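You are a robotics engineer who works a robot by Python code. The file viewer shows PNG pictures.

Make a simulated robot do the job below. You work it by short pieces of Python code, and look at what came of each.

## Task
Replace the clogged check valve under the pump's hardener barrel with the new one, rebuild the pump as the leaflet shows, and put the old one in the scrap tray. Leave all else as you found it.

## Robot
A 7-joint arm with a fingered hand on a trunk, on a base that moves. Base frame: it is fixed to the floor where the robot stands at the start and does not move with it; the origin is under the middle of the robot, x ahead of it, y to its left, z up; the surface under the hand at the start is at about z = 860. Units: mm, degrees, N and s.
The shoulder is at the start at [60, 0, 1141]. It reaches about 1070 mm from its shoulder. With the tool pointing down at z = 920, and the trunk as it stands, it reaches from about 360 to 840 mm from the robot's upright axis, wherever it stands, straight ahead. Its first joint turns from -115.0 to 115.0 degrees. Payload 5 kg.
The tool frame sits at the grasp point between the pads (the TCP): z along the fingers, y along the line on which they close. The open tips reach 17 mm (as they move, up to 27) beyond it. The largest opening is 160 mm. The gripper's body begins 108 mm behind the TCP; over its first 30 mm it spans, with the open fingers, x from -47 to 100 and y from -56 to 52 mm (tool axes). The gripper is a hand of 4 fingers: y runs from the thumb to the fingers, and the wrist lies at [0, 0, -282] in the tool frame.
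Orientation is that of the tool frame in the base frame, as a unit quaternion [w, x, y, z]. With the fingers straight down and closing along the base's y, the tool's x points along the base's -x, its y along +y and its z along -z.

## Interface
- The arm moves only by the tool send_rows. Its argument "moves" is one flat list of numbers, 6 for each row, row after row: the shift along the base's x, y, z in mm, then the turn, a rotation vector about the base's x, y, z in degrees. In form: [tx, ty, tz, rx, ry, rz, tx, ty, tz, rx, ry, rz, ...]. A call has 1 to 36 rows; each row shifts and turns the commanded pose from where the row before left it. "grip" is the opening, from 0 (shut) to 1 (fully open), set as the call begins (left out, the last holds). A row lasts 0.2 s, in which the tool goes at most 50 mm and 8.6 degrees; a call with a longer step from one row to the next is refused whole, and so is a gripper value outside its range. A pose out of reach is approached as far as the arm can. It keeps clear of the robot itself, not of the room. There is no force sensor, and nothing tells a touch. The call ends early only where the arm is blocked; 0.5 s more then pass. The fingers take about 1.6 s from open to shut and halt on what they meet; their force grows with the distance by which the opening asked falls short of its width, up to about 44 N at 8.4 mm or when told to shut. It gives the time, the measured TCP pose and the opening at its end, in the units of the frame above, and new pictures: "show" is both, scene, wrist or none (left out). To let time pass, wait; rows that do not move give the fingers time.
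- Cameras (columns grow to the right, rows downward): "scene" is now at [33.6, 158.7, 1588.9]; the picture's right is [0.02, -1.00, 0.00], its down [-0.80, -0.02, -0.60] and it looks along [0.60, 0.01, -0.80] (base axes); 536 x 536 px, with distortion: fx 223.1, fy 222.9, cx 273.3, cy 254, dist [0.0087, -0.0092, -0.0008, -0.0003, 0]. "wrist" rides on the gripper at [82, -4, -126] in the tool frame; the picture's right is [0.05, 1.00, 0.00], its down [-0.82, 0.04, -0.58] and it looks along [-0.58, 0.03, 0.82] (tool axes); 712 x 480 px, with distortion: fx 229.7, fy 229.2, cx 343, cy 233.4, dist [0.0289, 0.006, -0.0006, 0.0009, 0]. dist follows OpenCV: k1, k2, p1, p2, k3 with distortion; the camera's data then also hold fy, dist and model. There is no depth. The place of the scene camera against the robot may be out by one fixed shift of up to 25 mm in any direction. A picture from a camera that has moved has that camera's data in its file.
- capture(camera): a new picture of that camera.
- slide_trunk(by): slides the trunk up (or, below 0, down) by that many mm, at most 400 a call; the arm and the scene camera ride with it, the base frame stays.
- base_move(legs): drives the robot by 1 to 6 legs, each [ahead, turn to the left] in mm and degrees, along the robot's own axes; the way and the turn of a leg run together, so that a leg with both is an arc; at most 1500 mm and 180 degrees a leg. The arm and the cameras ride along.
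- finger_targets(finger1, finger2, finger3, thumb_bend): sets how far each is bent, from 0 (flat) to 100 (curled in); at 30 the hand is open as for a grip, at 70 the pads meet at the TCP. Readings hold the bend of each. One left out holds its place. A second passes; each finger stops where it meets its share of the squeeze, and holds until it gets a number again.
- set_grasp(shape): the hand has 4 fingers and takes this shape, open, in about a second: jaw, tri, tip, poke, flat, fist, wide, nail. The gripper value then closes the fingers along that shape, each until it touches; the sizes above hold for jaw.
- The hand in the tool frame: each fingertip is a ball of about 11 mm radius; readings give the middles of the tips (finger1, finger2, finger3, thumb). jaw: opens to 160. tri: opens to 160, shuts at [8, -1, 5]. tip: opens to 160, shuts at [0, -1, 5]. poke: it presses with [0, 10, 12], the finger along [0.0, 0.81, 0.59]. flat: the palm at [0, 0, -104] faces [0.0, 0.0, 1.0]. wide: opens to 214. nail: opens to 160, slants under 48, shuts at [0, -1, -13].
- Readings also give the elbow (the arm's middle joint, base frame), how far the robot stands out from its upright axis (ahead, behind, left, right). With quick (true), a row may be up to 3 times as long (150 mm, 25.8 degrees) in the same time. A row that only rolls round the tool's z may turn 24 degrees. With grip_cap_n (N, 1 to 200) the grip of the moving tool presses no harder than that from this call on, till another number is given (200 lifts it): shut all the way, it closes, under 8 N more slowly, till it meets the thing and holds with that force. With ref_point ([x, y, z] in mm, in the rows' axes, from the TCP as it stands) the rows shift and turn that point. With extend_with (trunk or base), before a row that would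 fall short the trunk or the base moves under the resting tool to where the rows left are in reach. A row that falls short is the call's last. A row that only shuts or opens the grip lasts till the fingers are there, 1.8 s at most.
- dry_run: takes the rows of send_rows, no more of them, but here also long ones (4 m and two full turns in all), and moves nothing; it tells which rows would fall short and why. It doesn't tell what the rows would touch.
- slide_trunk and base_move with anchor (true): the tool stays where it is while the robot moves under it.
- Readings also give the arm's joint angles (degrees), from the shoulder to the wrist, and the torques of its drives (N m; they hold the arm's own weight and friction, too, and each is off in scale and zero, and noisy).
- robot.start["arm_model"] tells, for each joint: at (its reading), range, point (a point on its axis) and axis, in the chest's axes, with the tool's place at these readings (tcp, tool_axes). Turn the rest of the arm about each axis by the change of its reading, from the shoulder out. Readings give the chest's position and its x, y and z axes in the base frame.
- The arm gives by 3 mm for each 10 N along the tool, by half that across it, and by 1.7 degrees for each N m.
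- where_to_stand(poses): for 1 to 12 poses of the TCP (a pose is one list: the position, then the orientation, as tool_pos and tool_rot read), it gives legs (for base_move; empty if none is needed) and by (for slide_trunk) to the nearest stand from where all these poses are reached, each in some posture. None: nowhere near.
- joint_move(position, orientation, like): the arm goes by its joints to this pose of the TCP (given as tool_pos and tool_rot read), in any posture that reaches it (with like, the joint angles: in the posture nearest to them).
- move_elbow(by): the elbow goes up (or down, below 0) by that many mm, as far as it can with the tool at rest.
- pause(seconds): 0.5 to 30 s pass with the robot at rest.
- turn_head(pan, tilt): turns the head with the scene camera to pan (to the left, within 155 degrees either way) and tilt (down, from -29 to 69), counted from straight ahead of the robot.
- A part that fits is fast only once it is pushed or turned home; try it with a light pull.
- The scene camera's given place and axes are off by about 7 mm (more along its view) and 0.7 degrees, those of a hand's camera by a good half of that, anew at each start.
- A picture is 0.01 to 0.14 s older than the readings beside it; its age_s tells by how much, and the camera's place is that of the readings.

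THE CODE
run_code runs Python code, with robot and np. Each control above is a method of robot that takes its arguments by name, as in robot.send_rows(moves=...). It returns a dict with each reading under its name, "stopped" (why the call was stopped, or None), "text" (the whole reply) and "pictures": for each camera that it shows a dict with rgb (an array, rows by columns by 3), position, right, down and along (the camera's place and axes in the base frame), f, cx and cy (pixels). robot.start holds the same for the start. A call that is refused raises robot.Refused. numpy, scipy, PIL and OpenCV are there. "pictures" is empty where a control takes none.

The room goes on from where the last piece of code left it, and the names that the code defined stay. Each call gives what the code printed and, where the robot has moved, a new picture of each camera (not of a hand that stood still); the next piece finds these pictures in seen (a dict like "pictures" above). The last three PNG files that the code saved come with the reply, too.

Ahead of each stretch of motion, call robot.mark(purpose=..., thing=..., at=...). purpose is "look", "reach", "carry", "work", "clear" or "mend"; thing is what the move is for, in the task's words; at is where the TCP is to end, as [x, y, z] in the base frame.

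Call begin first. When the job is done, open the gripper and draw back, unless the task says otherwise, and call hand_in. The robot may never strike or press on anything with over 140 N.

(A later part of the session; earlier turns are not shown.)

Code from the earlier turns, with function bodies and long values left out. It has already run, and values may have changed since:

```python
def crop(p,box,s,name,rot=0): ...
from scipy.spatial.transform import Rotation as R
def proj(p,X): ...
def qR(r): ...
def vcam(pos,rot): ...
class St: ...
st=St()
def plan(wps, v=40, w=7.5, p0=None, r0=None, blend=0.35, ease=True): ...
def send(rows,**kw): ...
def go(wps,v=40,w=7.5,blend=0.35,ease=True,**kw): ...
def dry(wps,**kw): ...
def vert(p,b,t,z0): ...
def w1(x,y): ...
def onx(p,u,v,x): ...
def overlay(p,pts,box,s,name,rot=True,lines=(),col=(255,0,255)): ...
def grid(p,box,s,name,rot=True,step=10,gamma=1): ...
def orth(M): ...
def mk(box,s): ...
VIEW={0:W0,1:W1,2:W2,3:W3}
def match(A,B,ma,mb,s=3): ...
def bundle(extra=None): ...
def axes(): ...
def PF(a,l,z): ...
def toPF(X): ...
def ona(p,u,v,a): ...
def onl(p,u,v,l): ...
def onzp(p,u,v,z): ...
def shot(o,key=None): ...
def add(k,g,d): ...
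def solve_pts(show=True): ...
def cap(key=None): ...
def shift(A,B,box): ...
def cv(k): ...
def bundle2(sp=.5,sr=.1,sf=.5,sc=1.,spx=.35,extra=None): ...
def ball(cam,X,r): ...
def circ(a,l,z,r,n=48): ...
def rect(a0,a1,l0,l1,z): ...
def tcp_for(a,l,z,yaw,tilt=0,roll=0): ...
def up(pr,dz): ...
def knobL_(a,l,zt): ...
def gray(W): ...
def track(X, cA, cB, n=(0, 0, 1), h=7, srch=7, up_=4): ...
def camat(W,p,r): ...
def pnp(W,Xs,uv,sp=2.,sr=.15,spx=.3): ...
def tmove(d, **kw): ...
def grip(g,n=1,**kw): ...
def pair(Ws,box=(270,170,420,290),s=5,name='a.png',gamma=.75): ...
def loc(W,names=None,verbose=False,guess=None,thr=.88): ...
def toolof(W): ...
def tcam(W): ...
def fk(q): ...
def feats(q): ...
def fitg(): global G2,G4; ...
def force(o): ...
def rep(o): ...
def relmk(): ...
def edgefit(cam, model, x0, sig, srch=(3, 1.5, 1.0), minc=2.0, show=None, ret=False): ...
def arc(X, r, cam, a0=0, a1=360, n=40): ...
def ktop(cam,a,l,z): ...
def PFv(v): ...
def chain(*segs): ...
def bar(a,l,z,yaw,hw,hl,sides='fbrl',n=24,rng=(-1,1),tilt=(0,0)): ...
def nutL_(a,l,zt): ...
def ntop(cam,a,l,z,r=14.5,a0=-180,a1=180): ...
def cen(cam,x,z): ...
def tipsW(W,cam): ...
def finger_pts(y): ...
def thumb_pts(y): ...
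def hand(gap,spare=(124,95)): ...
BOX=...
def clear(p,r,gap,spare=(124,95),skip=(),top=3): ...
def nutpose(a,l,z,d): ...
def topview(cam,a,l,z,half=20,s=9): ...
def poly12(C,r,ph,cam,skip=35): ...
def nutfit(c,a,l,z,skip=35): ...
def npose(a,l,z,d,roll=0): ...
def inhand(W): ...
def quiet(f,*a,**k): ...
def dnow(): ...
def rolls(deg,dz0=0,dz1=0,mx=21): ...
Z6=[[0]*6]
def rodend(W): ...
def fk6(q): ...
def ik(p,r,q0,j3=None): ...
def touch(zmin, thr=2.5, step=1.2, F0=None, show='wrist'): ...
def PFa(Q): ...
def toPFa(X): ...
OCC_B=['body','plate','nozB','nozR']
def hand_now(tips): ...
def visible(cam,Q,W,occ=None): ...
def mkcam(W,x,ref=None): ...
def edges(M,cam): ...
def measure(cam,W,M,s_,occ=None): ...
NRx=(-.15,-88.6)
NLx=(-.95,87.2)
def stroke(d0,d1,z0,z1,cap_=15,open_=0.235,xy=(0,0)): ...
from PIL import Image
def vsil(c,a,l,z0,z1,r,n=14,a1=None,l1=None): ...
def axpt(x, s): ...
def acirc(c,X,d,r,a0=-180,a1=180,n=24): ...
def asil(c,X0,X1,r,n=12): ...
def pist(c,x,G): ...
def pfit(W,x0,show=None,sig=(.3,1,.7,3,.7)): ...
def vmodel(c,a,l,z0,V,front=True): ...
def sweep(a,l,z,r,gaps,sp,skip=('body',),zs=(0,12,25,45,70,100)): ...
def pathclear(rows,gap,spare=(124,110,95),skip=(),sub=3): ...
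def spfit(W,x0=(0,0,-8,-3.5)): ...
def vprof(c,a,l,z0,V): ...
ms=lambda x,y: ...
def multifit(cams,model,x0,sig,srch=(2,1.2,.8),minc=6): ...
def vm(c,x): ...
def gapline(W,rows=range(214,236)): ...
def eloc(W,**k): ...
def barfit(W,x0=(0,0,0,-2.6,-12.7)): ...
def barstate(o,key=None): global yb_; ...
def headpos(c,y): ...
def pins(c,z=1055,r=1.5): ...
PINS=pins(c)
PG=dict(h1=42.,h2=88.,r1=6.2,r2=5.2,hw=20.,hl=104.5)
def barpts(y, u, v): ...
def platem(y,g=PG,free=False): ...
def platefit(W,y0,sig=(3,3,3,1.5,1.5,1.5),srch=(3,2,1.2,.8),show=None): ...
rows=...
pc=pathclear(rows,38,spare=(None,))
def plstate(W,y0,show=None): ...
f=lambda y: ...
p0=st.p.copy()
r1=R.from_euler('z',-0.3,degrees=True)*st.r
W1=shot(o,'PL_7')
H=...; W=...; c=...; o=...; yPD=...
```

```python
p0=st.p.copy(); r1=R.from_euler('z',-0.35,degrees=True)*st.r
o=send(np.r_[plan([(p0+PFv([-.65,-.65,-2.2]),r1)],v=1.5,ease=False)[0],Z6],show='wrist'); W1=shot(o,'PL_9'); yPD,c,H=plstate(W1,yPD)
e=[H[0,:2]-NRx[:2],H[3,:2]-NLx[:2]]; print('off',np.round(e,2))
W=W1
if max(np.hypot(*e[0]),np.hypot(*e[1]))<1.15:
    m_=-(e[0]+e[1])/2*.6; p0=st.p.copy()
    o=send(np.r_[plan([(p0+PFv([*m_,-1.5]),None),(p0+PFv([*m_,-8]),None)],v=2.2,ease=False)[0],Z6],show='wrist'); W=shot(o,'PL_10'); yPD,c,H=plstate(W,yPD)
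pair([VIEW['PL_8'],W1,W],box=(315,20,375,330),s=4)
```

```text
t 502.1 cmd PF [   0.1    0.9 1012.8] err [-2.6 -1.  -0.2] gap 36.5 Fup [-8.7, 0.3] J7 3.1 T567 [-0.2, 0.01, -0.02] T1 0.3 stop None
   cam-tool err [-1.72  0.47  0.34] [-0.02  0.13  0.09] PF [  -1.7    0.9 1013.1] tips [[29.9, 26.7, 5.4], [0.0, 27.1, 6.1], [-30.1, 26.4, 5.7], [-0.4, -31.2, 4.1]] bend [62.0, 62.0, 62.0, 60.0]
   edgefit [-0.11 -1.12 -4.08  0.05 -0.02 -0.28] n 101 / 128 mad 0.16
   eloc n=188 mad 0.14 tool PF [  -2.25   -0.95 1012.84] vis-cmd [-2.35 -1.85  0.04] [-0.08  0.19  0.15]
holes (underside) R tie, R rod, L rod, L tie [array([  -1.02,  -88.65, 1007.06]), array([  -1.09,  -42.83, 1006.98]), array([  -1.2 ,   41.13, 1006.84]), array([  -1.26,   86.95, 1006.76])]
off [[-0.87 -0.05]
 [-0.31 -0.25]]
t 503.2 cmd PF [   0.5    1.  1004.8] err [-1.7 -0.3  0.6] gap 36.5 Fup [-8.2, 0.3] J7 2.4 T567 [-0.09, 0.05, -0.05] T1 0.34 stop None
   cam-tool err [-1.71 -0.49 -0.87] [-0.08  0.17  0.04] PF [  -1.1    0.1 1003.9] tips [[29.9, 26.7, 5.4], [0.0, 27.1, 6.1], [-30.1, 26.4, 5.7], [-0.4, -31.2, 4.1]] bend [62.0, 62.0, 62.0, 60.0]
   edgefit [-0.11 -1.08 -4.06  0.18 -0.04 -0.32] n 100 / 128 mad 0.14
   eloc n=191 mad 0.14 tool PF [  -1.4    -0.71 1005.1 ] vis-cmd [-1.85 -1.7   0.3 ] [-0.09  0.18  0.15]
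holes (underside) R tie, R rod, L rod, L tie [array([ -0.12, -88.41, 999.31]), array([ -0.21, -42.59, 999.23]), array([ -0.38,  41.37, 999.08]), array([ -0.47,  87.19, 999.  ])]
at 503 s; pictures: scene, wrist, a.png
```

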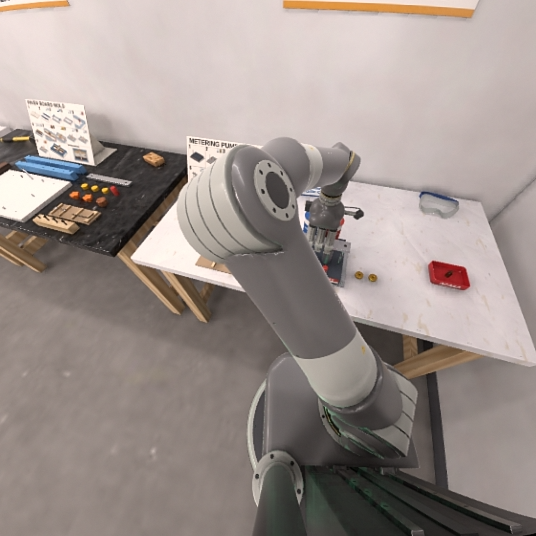

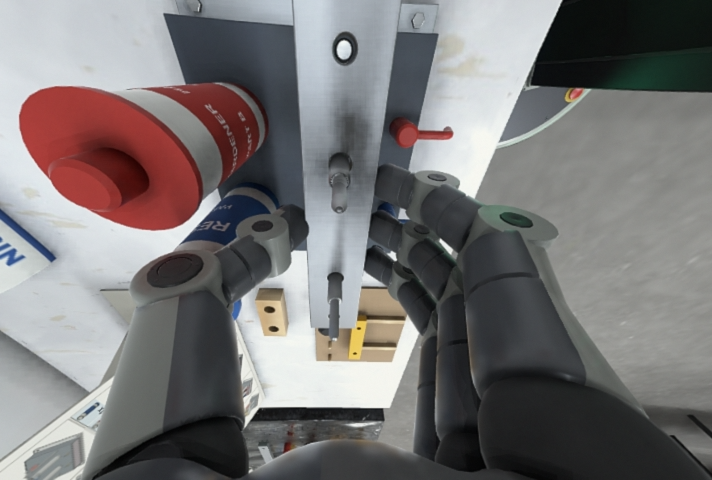

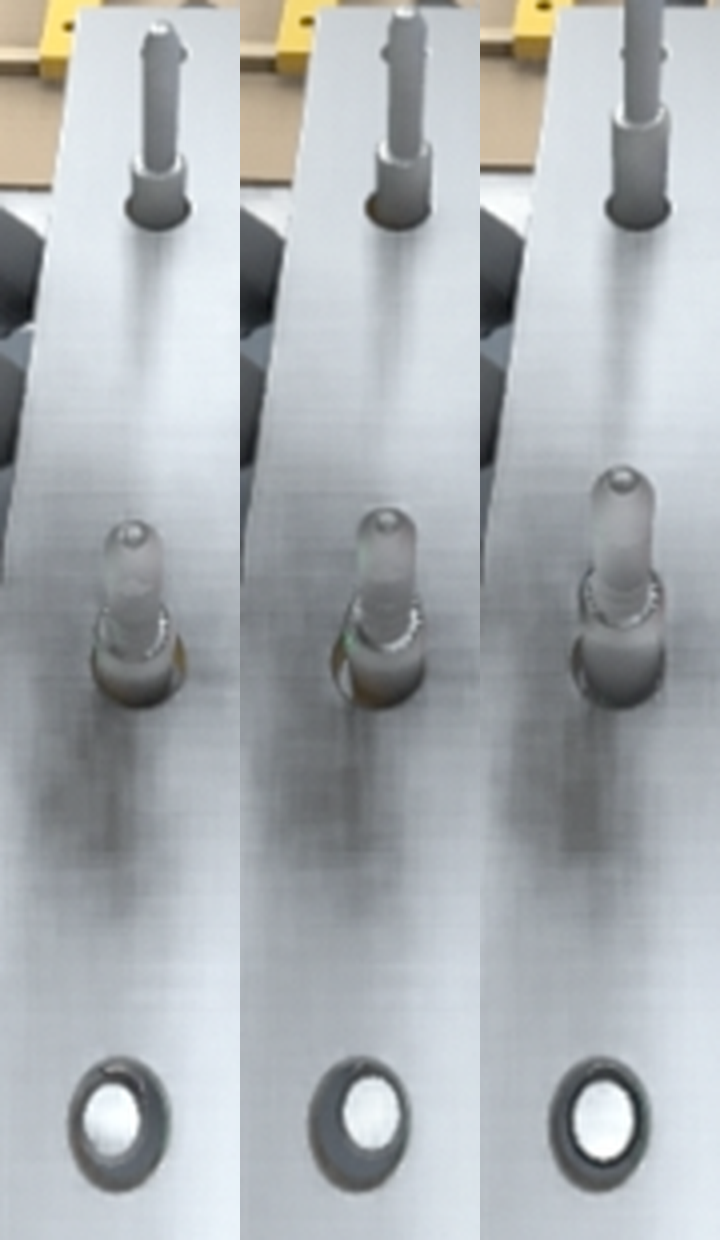

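```python
W=cap(); y,c,H=plstate(W,yPD); print(y, toPF(c['tp']))
Image.fromarray(W['rgb']).rotate(180).resize((1424,960),Image.LANCZOS).save('a.png')
print(force(st.last), st.last['joint angles'], st.last['opening'] if 'opening' in st.last else st.last.keys())
```

```text
cap err [-1.71 -0.49 -0.87] [-0.08  0.17  0.04] PF [  -1.1    0.1 1003.9] age 0.142 tips None
   edgefit [-0.09 -1.09 -4.04  0.22 -0.1  -0.31] n 102 / 128 mad 0.13
   eloc n=191 mad 0.14 tool PF [  -1.39   -0.7  1005.09] vis-cmd [-1.85 -1.69  0.29] [-0.1   0.18  0.14]
holes (underside) R tie, R rod, L rod, L tie [array([ -0.13, -88.41, 999.21]), array([ -0.21, -42.6 , 999.17]), array([ -0.36,  41.37, 999.1 ]), array([ -0.44,  87.19, 999.06])]
[-0.09 -1.09 -4.04  0.22 -0.1  -0.31] [  -1.39   -0.7  1005.09]
(np.float64(-8.2), np.float64(0.3)) [-62.0, 39.3, -76.7, 113.5, -115.7, -75.2, 2.4] dict_keys(['stopped', 'text', 'time', 'tool_pos', 'tool_rot', 'finger_gap', 'shape', 'bend', 'fingertips', 'joint angles', 'joint torques', 'elbow', "joints allow a turn about the tool's z of", 'trunk travel left (down, up)', 'robot x, y, heading', 'stands out', 'chest position', 'chest axes', 'head pan, tilt', 'pictures'])
at 503 s; pictures: a.png
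```

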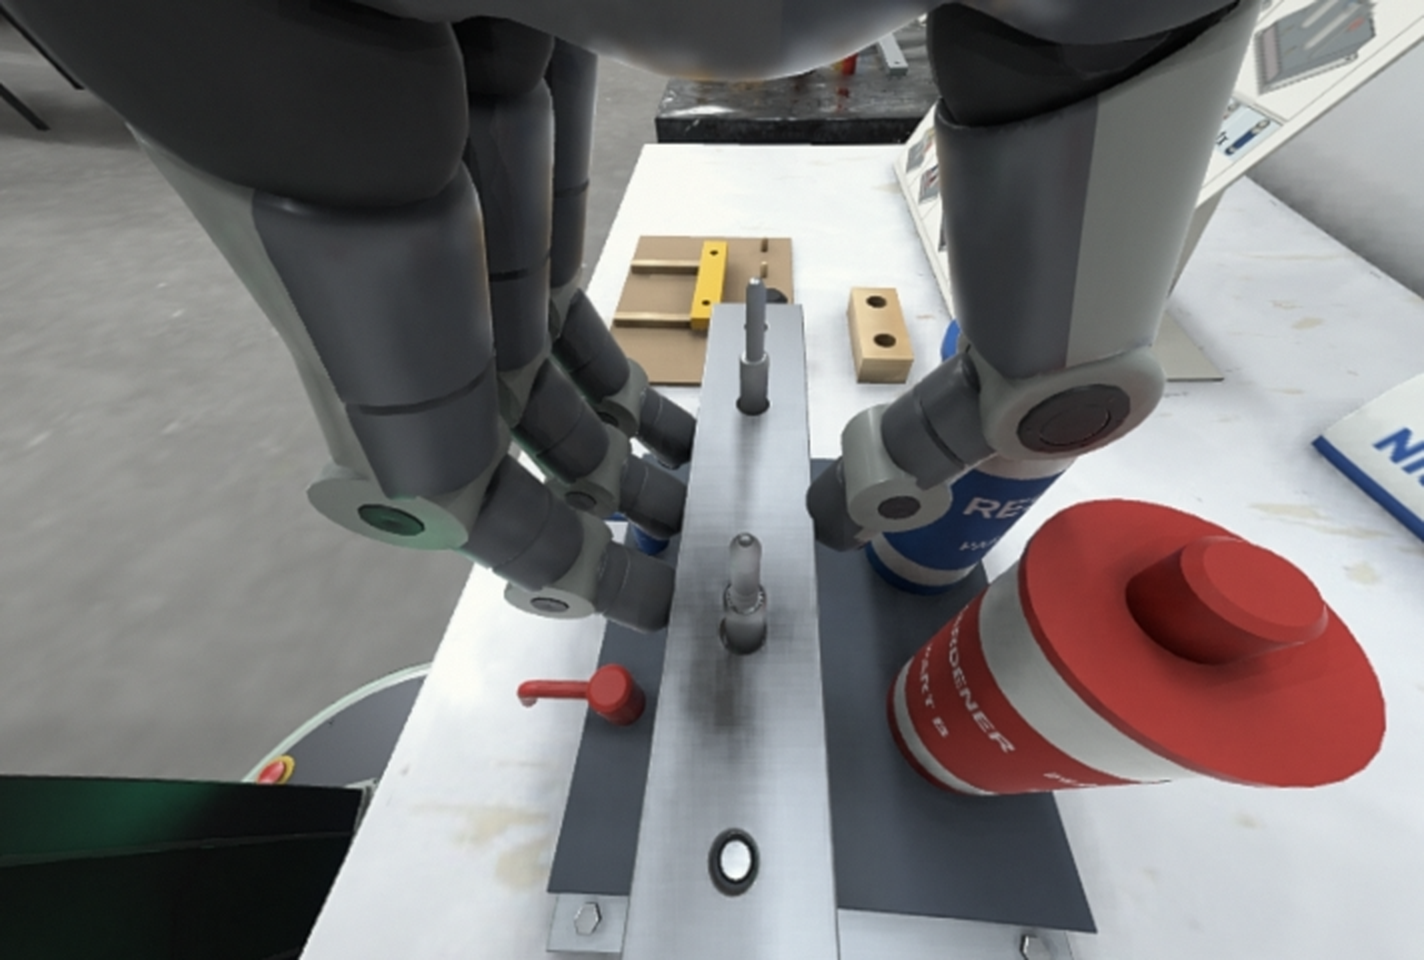

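```python
robot.mark(purpose='carry',thing='top plate',at=[float(x) for x in PF(0.6,1.0,984)])
F0=np.array(force(st.last))
rows=plan([(PF(0.6,1.0,986.5),None)],v=6)[0]
o=send(np.r_[rows,Z6],show='wrist'); W=shot(o,'PL_11'); y,c,H=plstate(W,yPD); print(np.array(force(o)),F0)
Image.fromarray(W['rgb']).rotate(180).resize((1424,960),Image.LANCZOS).save('a.png')
```

```text
t 504.5 cmd PF [  0.6   1.  986.5] err [-2.1 -1.5  8. ] gap 36.8 Fup [14.0, 14.5] J7 0.7 T567 [-0.33, 0.41, 0.06] T1 0.63 stop None
   cam-tool err [-1.59 -1.18  7.01] [ 0.   -0.03  0.02] PF [ -0.6  -0.5 993.5] tips [[30.8, 26.3, 5.4], [0.1, 26.7, 5.5], [-30.1, 26.4, 5.7], [0.1, -29.7, 3.9]] bend [62.0, 62.0, 62.0, 60.0]
   edgefit [-0.15 -1.09 -5.52  0.74  0.16 -0.36] n 94 / 128 mad 0.20
   eloc n=187 mad 0.13 tool PF [ -1.03  -1.56 992.86] vis-cmd [-1.63 -2.56  6.36] [-0.04 -0.02  0.14]
holes (underside) R tie, R rod, L rod, L tie [array([  0.42, -89.24, 988.68]), array([  0.3 , -43.42, 988.53]), array([  0.09,  40.54, 988.24]), array([ -0.03,  86.36, 988.09])]
[14.  14.5] [-8.2  0.3]
at 505 s; pictures: scene, wrist, a.png
```

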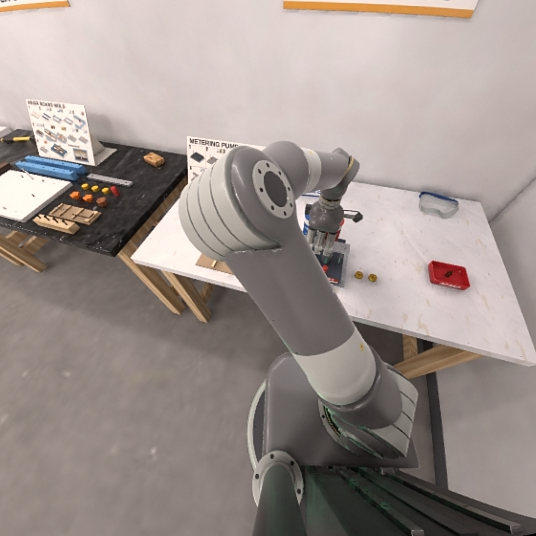

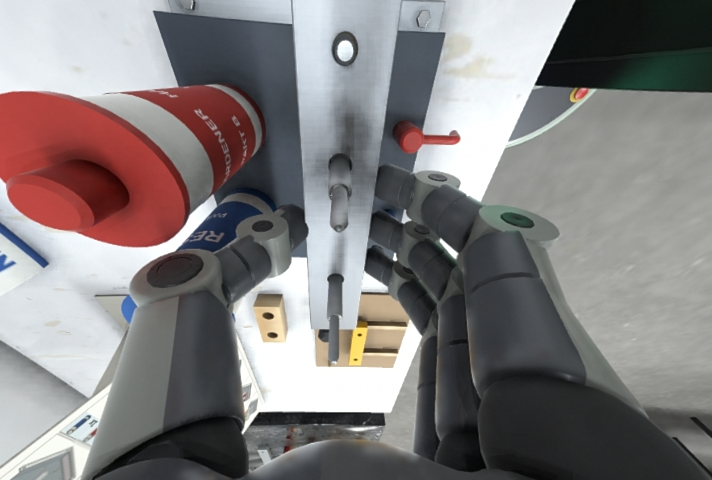

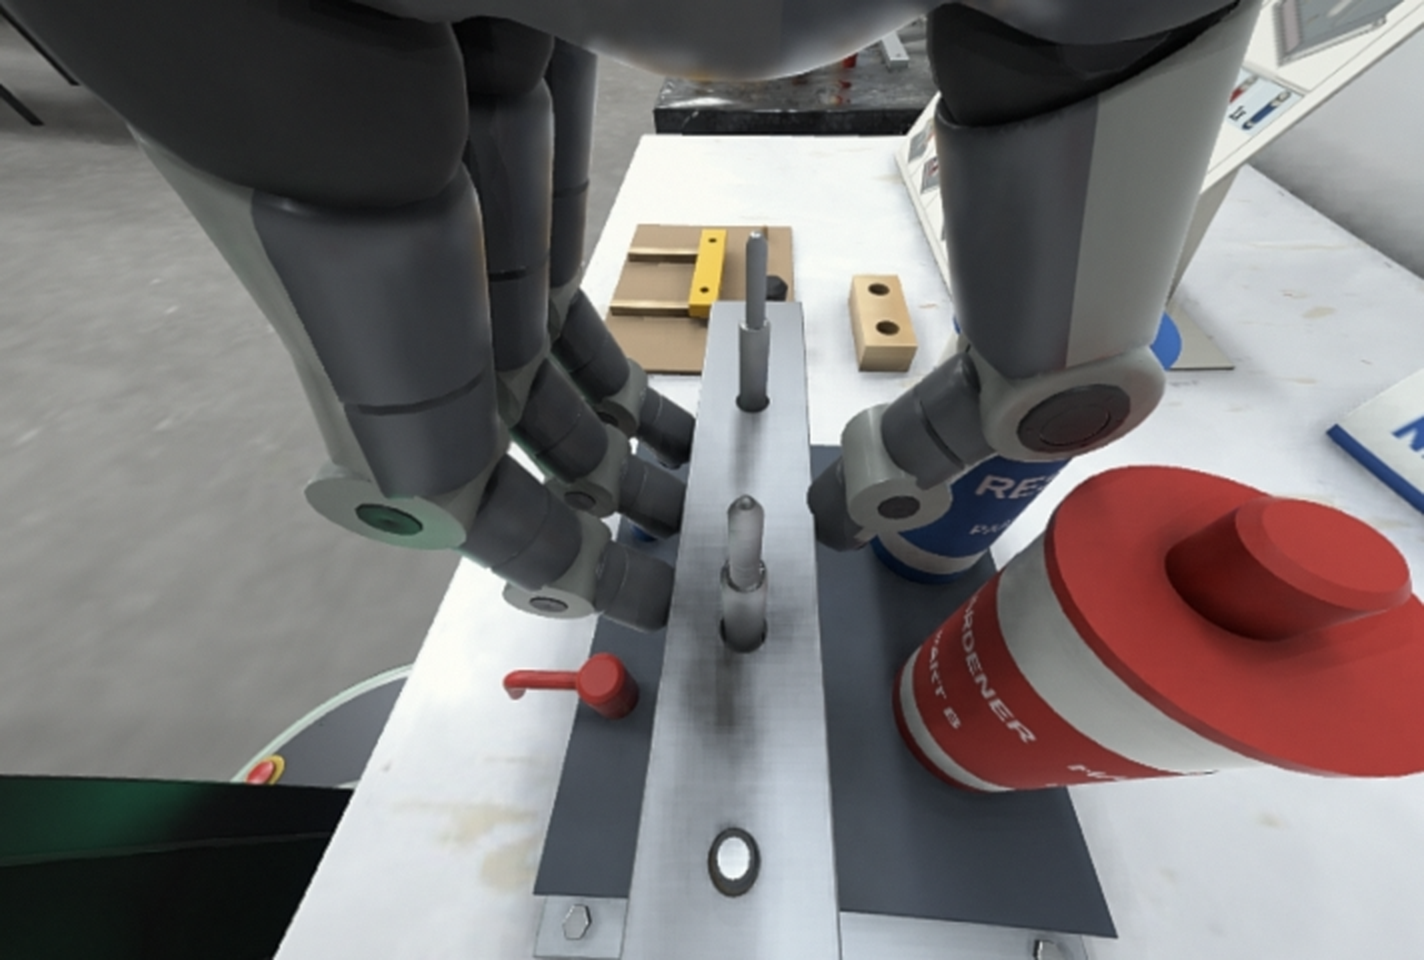

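```python
def big(W,name,box=(200,0,520,360),s=3): crop(W,box,s,name,rot=180)
ims=[np.array(Image.fromarray(VIEW[k]['rgb']).crop((250,0,450,400)).resize((500,1000),Image.LANCZOS).rotate(180)) for k in ('PL_A','PL_10','PL_11')]
Image.fromarray(np.concatenate(ims,1)).save('a.png')
for k in ('PL_0','PL_A','PL_1','PL_2','PL_B','PL_C','PL_D','PL_5','PL_6','PL_7','PL_8','PL_9','PL_10','PL_11','PI_G','PI_0'):
    print(k,toPF(VIEW[k]['cmd'][0]).round(1),toPF(toolof(VIEW[k])[0]).round(1))
Image.fromarray(VIEW['PI_G']['rgb']).rotate(180).resize((1424,960),Image.LANCZOS).save('b.png')
Image.fromarray(VIEW['PL_6']['rgb']).rotate(180).resize((1424,960),Image.LANCZOS).save('c.png')
```

```text
PL_0 [  1.   -0.8 983.4] [  0.6  -1.5 983.1]
PL_A [  1.5   0.  983.2] [  0.6   0.4 983.2]
PL_1 [   1.2    0.  1016. ] [   0.3    0.2 1015.8]
PL_2 [-117.   330.3  903. ] [-117.6  330.9  903. ]
PL_B [-117.   330.3  883.2] [-117.4  330.7  884.1]
PL_C [-117.   330.3  915. ] [-117.6  330.4  915.3]
PL_D [-116.7  331.9  887. ] [-117.6  331.   885.9]
PL_5 [   1.2    1.  1070. ] [   0.4    0.5 1069.9]
PL_6 [   1.2    1.7 1041.5] [   0.3    0.6 1041.4]
PL_7 [   1.1    1.7 1032.5] [   0.3    1.  1032.7]
PL_8 [   0.8    1.6 1015. ] [  -0.1    0.9 1014.7]
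PL_9 [   0.1    0.9 1012.8] [  -0.6    0.9 1012.9]
PL_10 [   0.5    1.  1004.8] [  -0.2    0.6 1004.5]
PL_11 [  0.6   1.  986.5] [  0.1   0.4 989.3]
PI_G [   1.8  -40.2 1093. ] [   1.1  -40.4 1092.6]
PI_0 [   1.   -42.5 1092. ] [   0.5  -42.2 1092.1]
at 505 s; pictures: a.png, b.png, c.png
```

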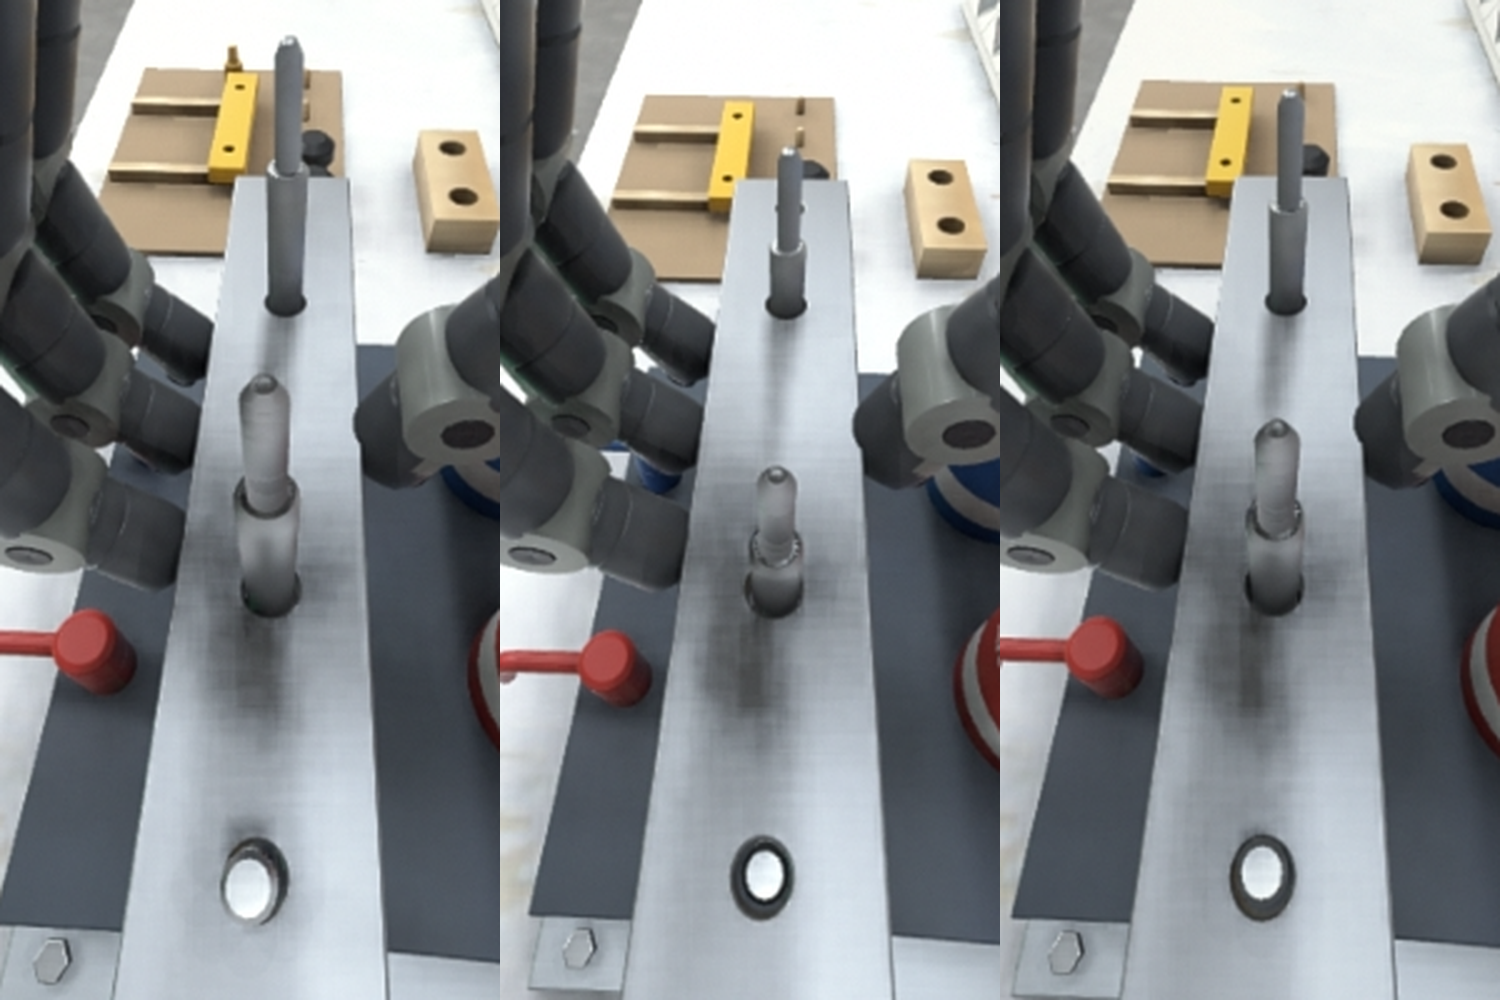

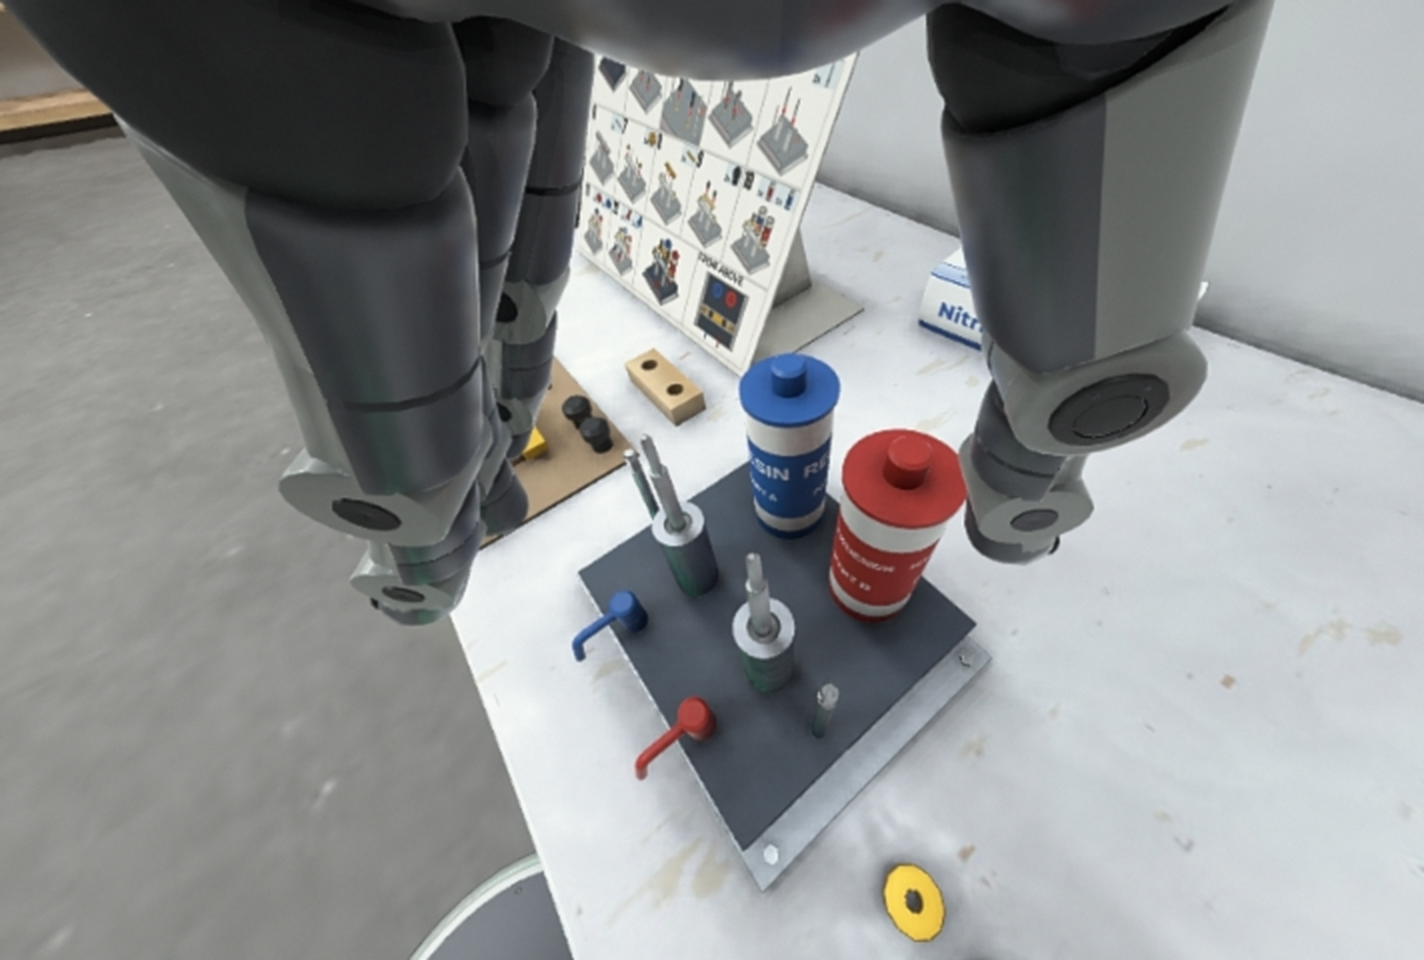

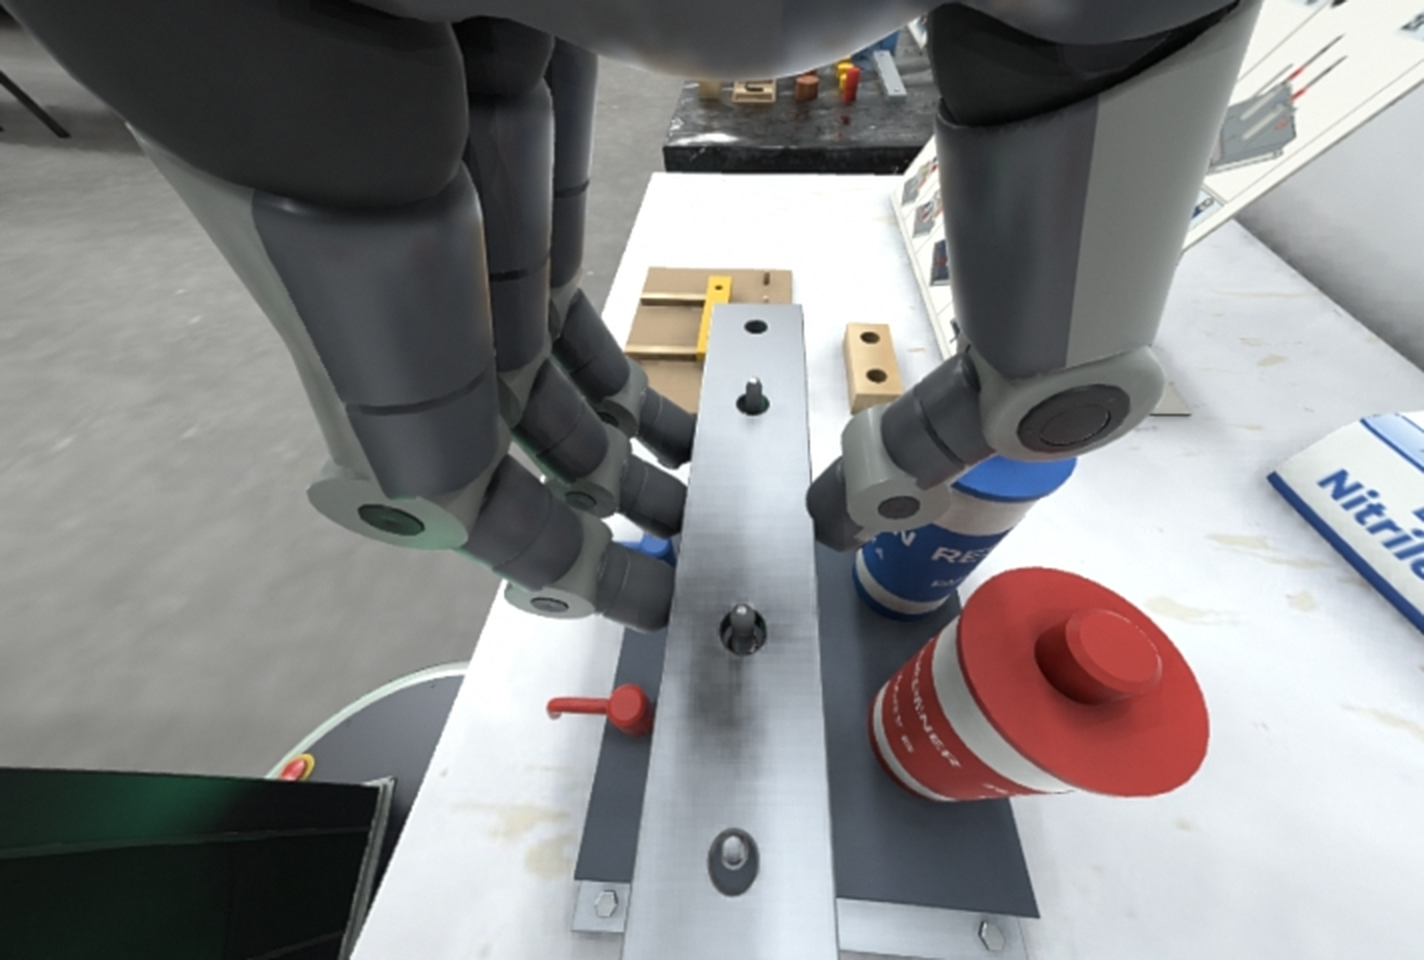

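```python
ks=[k for k in VIEW if isinstance(k,str) and k[:2] in('PI','BA','SP','OV','NV')]
out=[]
for k in ks:
    W=VIEW[k]; p,r=toolof(W); c=camat(W,p,r)
    for nm,X in (('L',PF(-.95,87.2,990)),('R',PF(-.15,-88.6,990))):
        q=proj(c,np.array([X]))[0]; d=X-c['position']; 
        if 30<q[0]<680 and 30<q[1]<450 and np.dot(d,c['along'])>0: out.append((round(np.linalg.norm(d)),round(np.degrees(np.arctan2(-d[2],np.hypot(*d[:2])))),k,nm,q.round()))
out=sorted(out)
for o_ in out[:40]: print(o_)
```

```text
(80, 55, 'OV_2', 'R', array([468., 209.]))
(83, 55, 'OV_1', 'R', array([470., 206.]))
(85, 55, 'OV_3', 'R', array([462., 204.]))
(85, 56, 'OV_A', 'R', array([461., 204.]))
(87, 53, 'NV_B', 'R', array([468., 204.]))
(88, 53, 'NV_6', 'R', array([468., 203.]))
(95, 56, 'NV_5', 'R', array([454., 198.]))
(99, 57, 'NV_4', 'R', array([448., 195.]))
(100, 57, 'SP_1', 'R', array([436., 205.]))
(101, 56, 'SP_A', 'R', array([437., 206.]))
(101, 56, 'SP_F', 'R', array([437., 209.]))
(102, 57, 'SP_E', 'R', array([436., 206.]))
(104, 57, 'SP_9', 'R', array([431., 206.]))
(107, 64, 'OV_0', 'R', array([426., 193.]))
(108, 60, 'NV_3', 'R', array([435., 192.]))
(108, 64, 'BA_E', 'R', array([283., 188.]))
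(110, 63, 'BA_1', 'R', array([281., 188.]))
(110, 63, 'BA_A', 'R', array([282., 187.]))
(111, 61, 'NV_C', 'R', array([431., 190.]))
(115, 65, 'OV_4', 'R', array([420., 185.]))
(118, 62, 'SP_8', 'R', array([419., 192.]))
(123, 68, 'BA_9', 'R', array([287., 172.]))
(132, 68, 'BA_2', 'R', array([289., 169.]))
(139, 66, 'SP_0', 'R', array([402., 181.]))
(139, 67, 'SP_G', 'R', array([403., 179.]))
(144, 70, 'BA_0', 'R', array([291., 161.]))
(146, 71, 'BA_F', 'R', array([293., 157.]))
(148, 71, 'BA_8', 'R', array([293., 156.]))
(154, 72, 'PI_E', 'R', array([290., 154.]))
(159, 71, 'PI_1', 'R', array([297., 153.]))
(159, 71, 'PI_A', 'R', array([298., 153.]))
(159, 73, 'PI_13', 'R', array([291., 152.]))
(164, 73, 'BA_7', 'R', array([295., 150.]))
(169, 71, 'SP_2', 'R', array([389., 168.]))
(172, 73, 'PI_2', 'R', array([299., 147.]))
(172, 74, 'PI_12', 'R', array([293., 146.]))
(177, 26, 'NV_5', 'L', array([152., 443.]))
(179, 28, 'NV_4', 'L', array([160., 429.]))
(180, 75, 'PI_11', 'R', array([294., 143.]))
(185, 30, 'NV_3', 'L', array([174., 408.]))
at 505 s; pictures: none, as the robot has not moved
```

```python
ims=[]
for k,nm in (('OV_2','R'),('NV_5','R'),('BA_E','R'),('NV_4','L'),('BA_E','L')):
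    W=VIEW[k]; c=quiet(eloc,W); a,l=(-.95,87.2) if nm=='L' else (-.15,-88.6)
    q=proj(c,np.array([PF(a,l,992)]))[0].round().astype(int); box=(q[0]-25,q[1]-25,q[0]+25,q[1]+25)
    overlay(c,[],box,6,'t.png'); i1=np.array(Image.open('t.png'))
    overlay(c,[],box,6,'t.png',lines=[circ(a,l,1005,3),circ(a,l,988.4,4)]); i2=np.array(Image.open('t.png'))
    ims.append(np.concatenate([i1,i2],0))
Image.fromarray(np.concatenate(ims,1)).save('a.png')
```

```text
at 505 s; pictures: t.png, a.png
```

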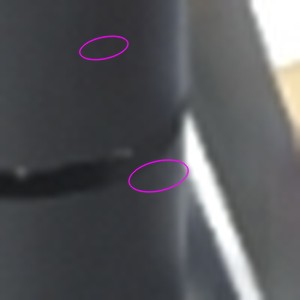

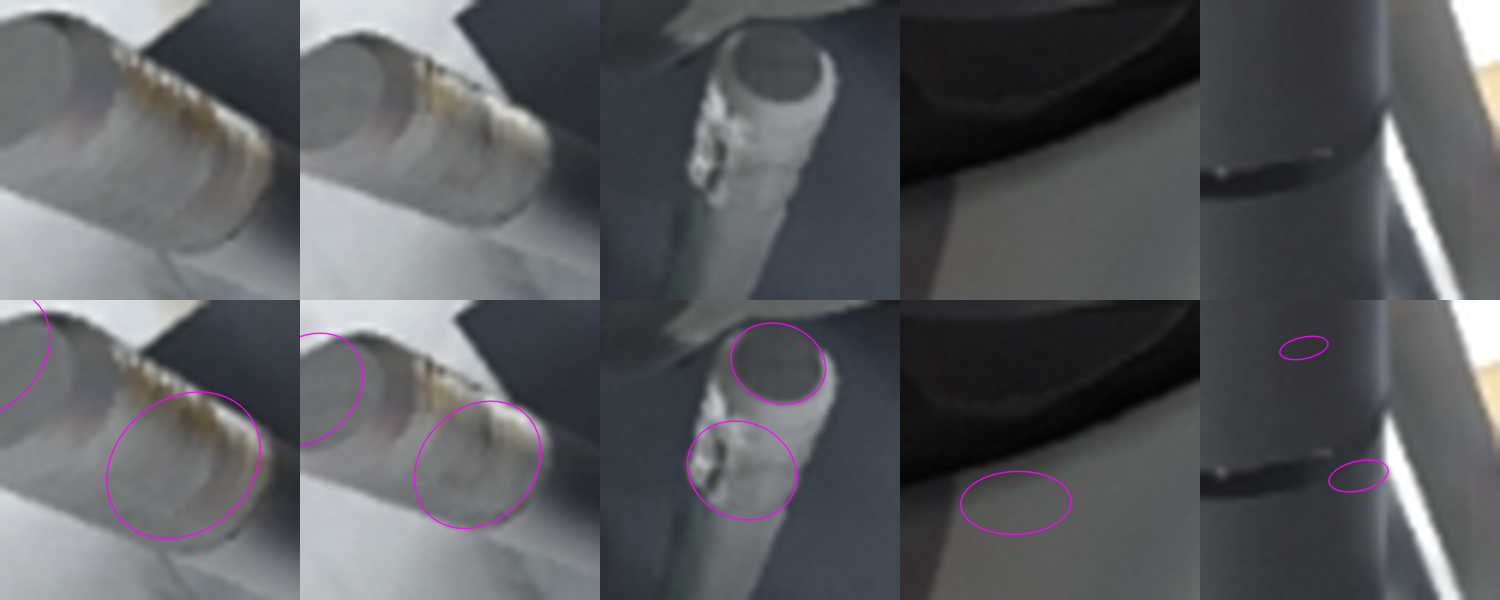

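```python
robot.mark(purpose='mend',thing='top plate',at=[float(x) for x in PF(0.0,1.5,995.5)])
rows=plan([(PF(0.6,1.0,993),None),(PF(0.0,1.5,995.5),None)],v=4)[0]
o=send(np.r_[rows,Z6],show='wrist'); W=shot(o,'PL_12'); y,c,H=plstate(W,y); print(np.array(force(o)),F0)
crop(W,(250,0,450,400),2.5,'a.png',180)
```

```text
t 505.7 cmd PF [ -0.    1.5 995.5] err [-3.   0.2 -0.4] gap 36.7 Fup [-7.0, -1.5] J7 1.3 T567 [-0.2, -0.21, -0.04] T1 0.81 stop None
   cam-tool err [-2.28 -0.36  0.83] [-0.08  0.2   0.12] PF [ -2.1   0.6 996.3] tips [[30.8, 26.3, 5.4], [0.1, 26.7, 5.5], [-30.1, 26.4, 5.7], [0.1, -30.7, 3.8]] bend [62.0, 62.0, 62.0, 60.0]
   edgefit [-0.1  -1.26 -4.81  0.38  0.1  -0.47] n 98 / 128 mad 0.14
   eloc n=187 mad 0.14 tool PF [ -2.4   -0.3  994.54] vis-cmd [-2.4  -1.8  -0.96] [-0.08  0.24  0.16]
holes (underside) R tie, R rod, L rod, L tie [array([ -0.66, -88.04, 989.72]), array([ -0.89, -42.22, 989.53]), array([ -1.3 ,  41.75, 989.18]), array([ -1.53,  87.56, 988.98])]
[-7.  -1.5] [-8.2  0.3]
at 506 s; pictures: scene, wrist, a.png
```

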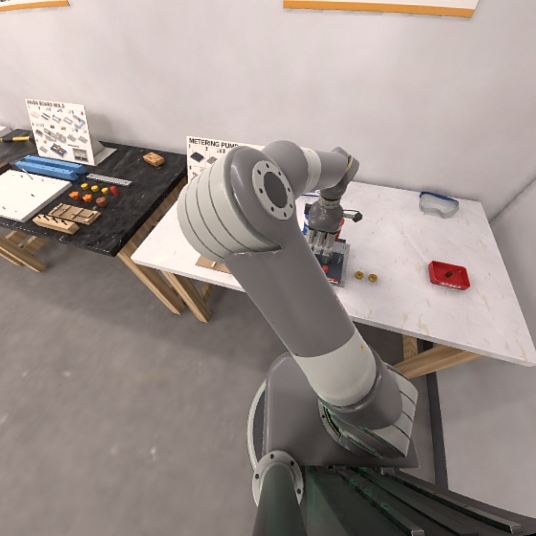

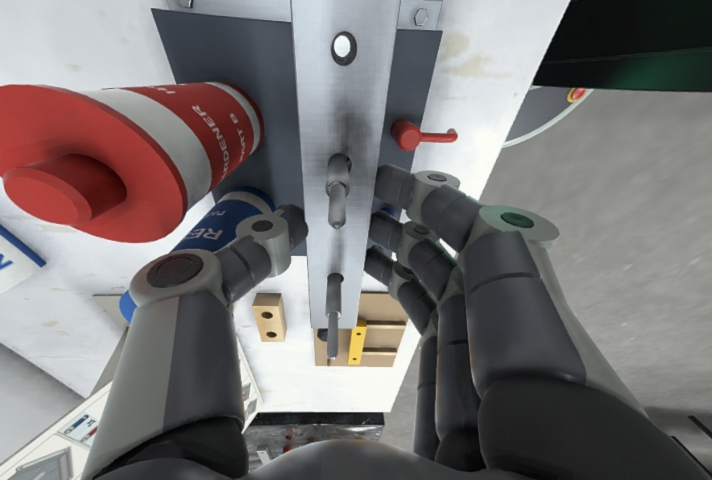

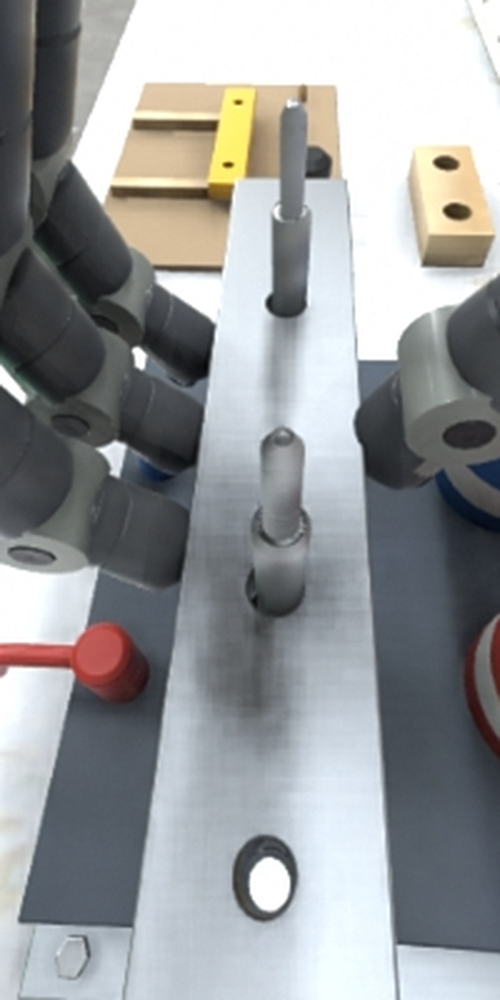

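```python
robot.mark(purpose='carry',thing='top plate',at=[float(x) for x in PF(0.1,1.4,984.5)])
o=send([list(PFv([.1,-.1,-2]))+[0,0,0],[0,0,-2.5,0,0,0]]+Z6,show='wrist'); W=shot(o,'PL_13'); y,c,H=plstate(W,y); print(np.array(force(o)),F0)
crop(W,(250,0,450,400),2.5,'a.png',180)
```

```text
t 506.4 cmd PF [  0.1   1.4 991. ] err [-2.  -1.9  0.2] gap 36.7 Fup [-6.6, -1.8] J7 0.8 T567 [0.0, 0.02, 0.03] T1 0.11 stop None
   cam-tool err [-2.19 -1.62 -0.85] [-0.06  0.2   0.07] PF [ -1.6  -0.7 990.2] tips [[30.8, 26.3, 5.4], [0.1, 26.7, 5.5], [-30.1, 26.4, 5.7], [0.1, -30.7, 3.8]] bend [62.0, 62.0, 62.0, 60.0]
   edgefit [-0.08 -1.33 -4.83  0.2   0.17 -0.43] n 92 / 128 mad 0.13
   eloc n=188 mad 0.14 tool PF [ -2.    -0.95 990.49] vis-cmd [-2.1  -2.35 -0.51] [-0.11  0.17  0.12]
holes (underside) R tie, R rod, L rod, L tie [array([ -0.33, -88.72, 985.81]), array([ -0.5 , -42.9 , 985.55]), array([ -0.8 ,  41.06, 985.09]), array([ -0.96,  86.88, 984.84])]
[-6.6 -1.8] [-8.2  0.3]
at 506 s; pictures: scene, wrist, a.png
```

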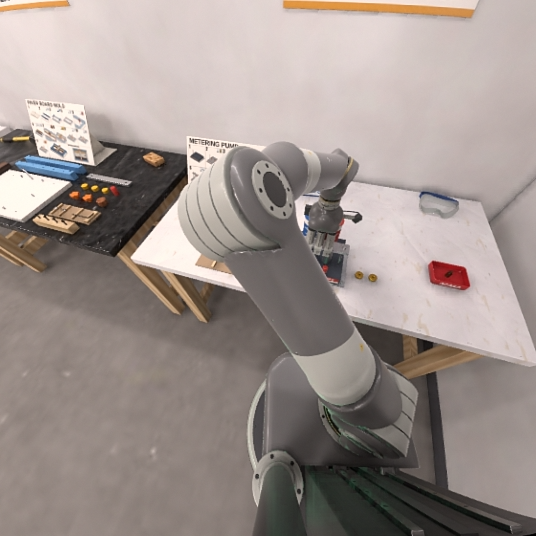

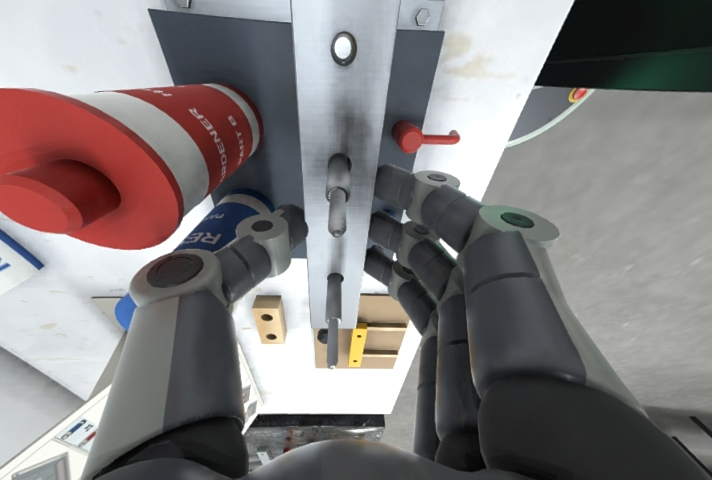

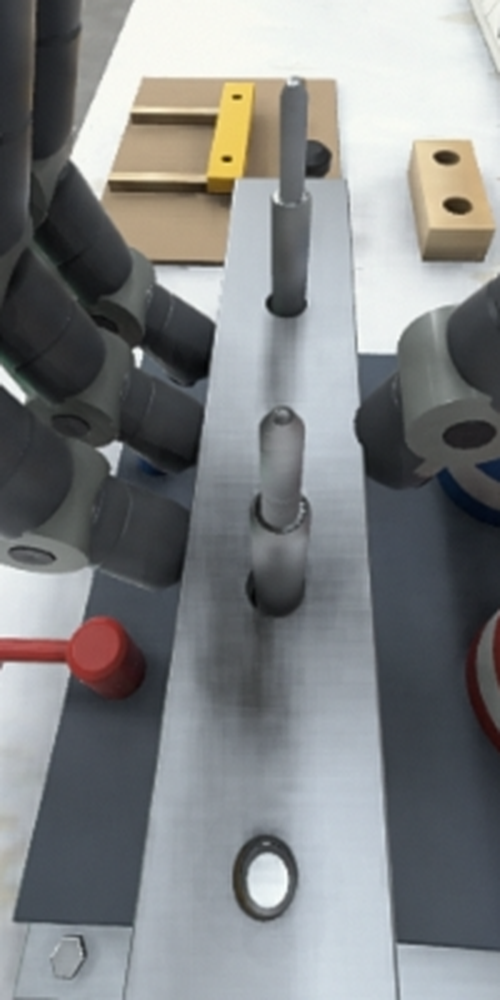

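```python
o=send([[0,0,-3,0,0,0],[0,0,-3,0,0,0],[0,0,-1.6,0,0,0]]+Z6,show='wrist'); W=shot(o,'PL_14'); y,c,H=plstate(W,y); print(np.array(force(o)),F0)
ims=[np.array(Image.fromarray(VIEW[k]['rgb']).crop((250,0,450,400)).resize((500,1000),Image.LANCZOS).rotate(180)) for k in ('PL_A','PL_14')]
Image.fromarray(np.concatenate(ims,1)).save('a.png')
```

```text
t 507.3 cmd PF [  0.1   1.4 983.4] err [-1.5 -0.8  0.3] gap 36.7 Fup [-6.0, 0.5] J7 0.1 T567 [0.11, 0.12, 0.04] T1 0.34 stop None
   cam-tool err [-1.87  0.41  0.53] [-0.01  0.2   0.13] PF [ -1.8   1.3 983.9] tips [[30.8, 26.3, 5.4], [0.1, 26.7, 5.5], [-30.1, 26.4, 5.7], [0.1, -30.7, 3.8]] bend [62.0, 62.0, 62.0, 60.0]
   edgefit [-0.15 -1.32 -4.86  0.58 -0.03 -0.43] n 87 / 128 mad 0.15
   eloc n=186 mad 0.14 tool PF [ -2.33  -0.69 983.47] vis-cmd [-2.43 -2.09  0.07] [-0.06  0.22  0.18]
holes (underside) R tie, R rod, L rod, L tie [array([ -0.54, -88.34, 978.46]), array([ -0.74, -42.52, 978.39]), array([ -1.12,  41.44, 978.25]), array([ -1.33,  87.26, 978.18])]
[-6.   0.5] [-8.2  0.3]
at 507 s; pictures: scene, wrist, a.png
```

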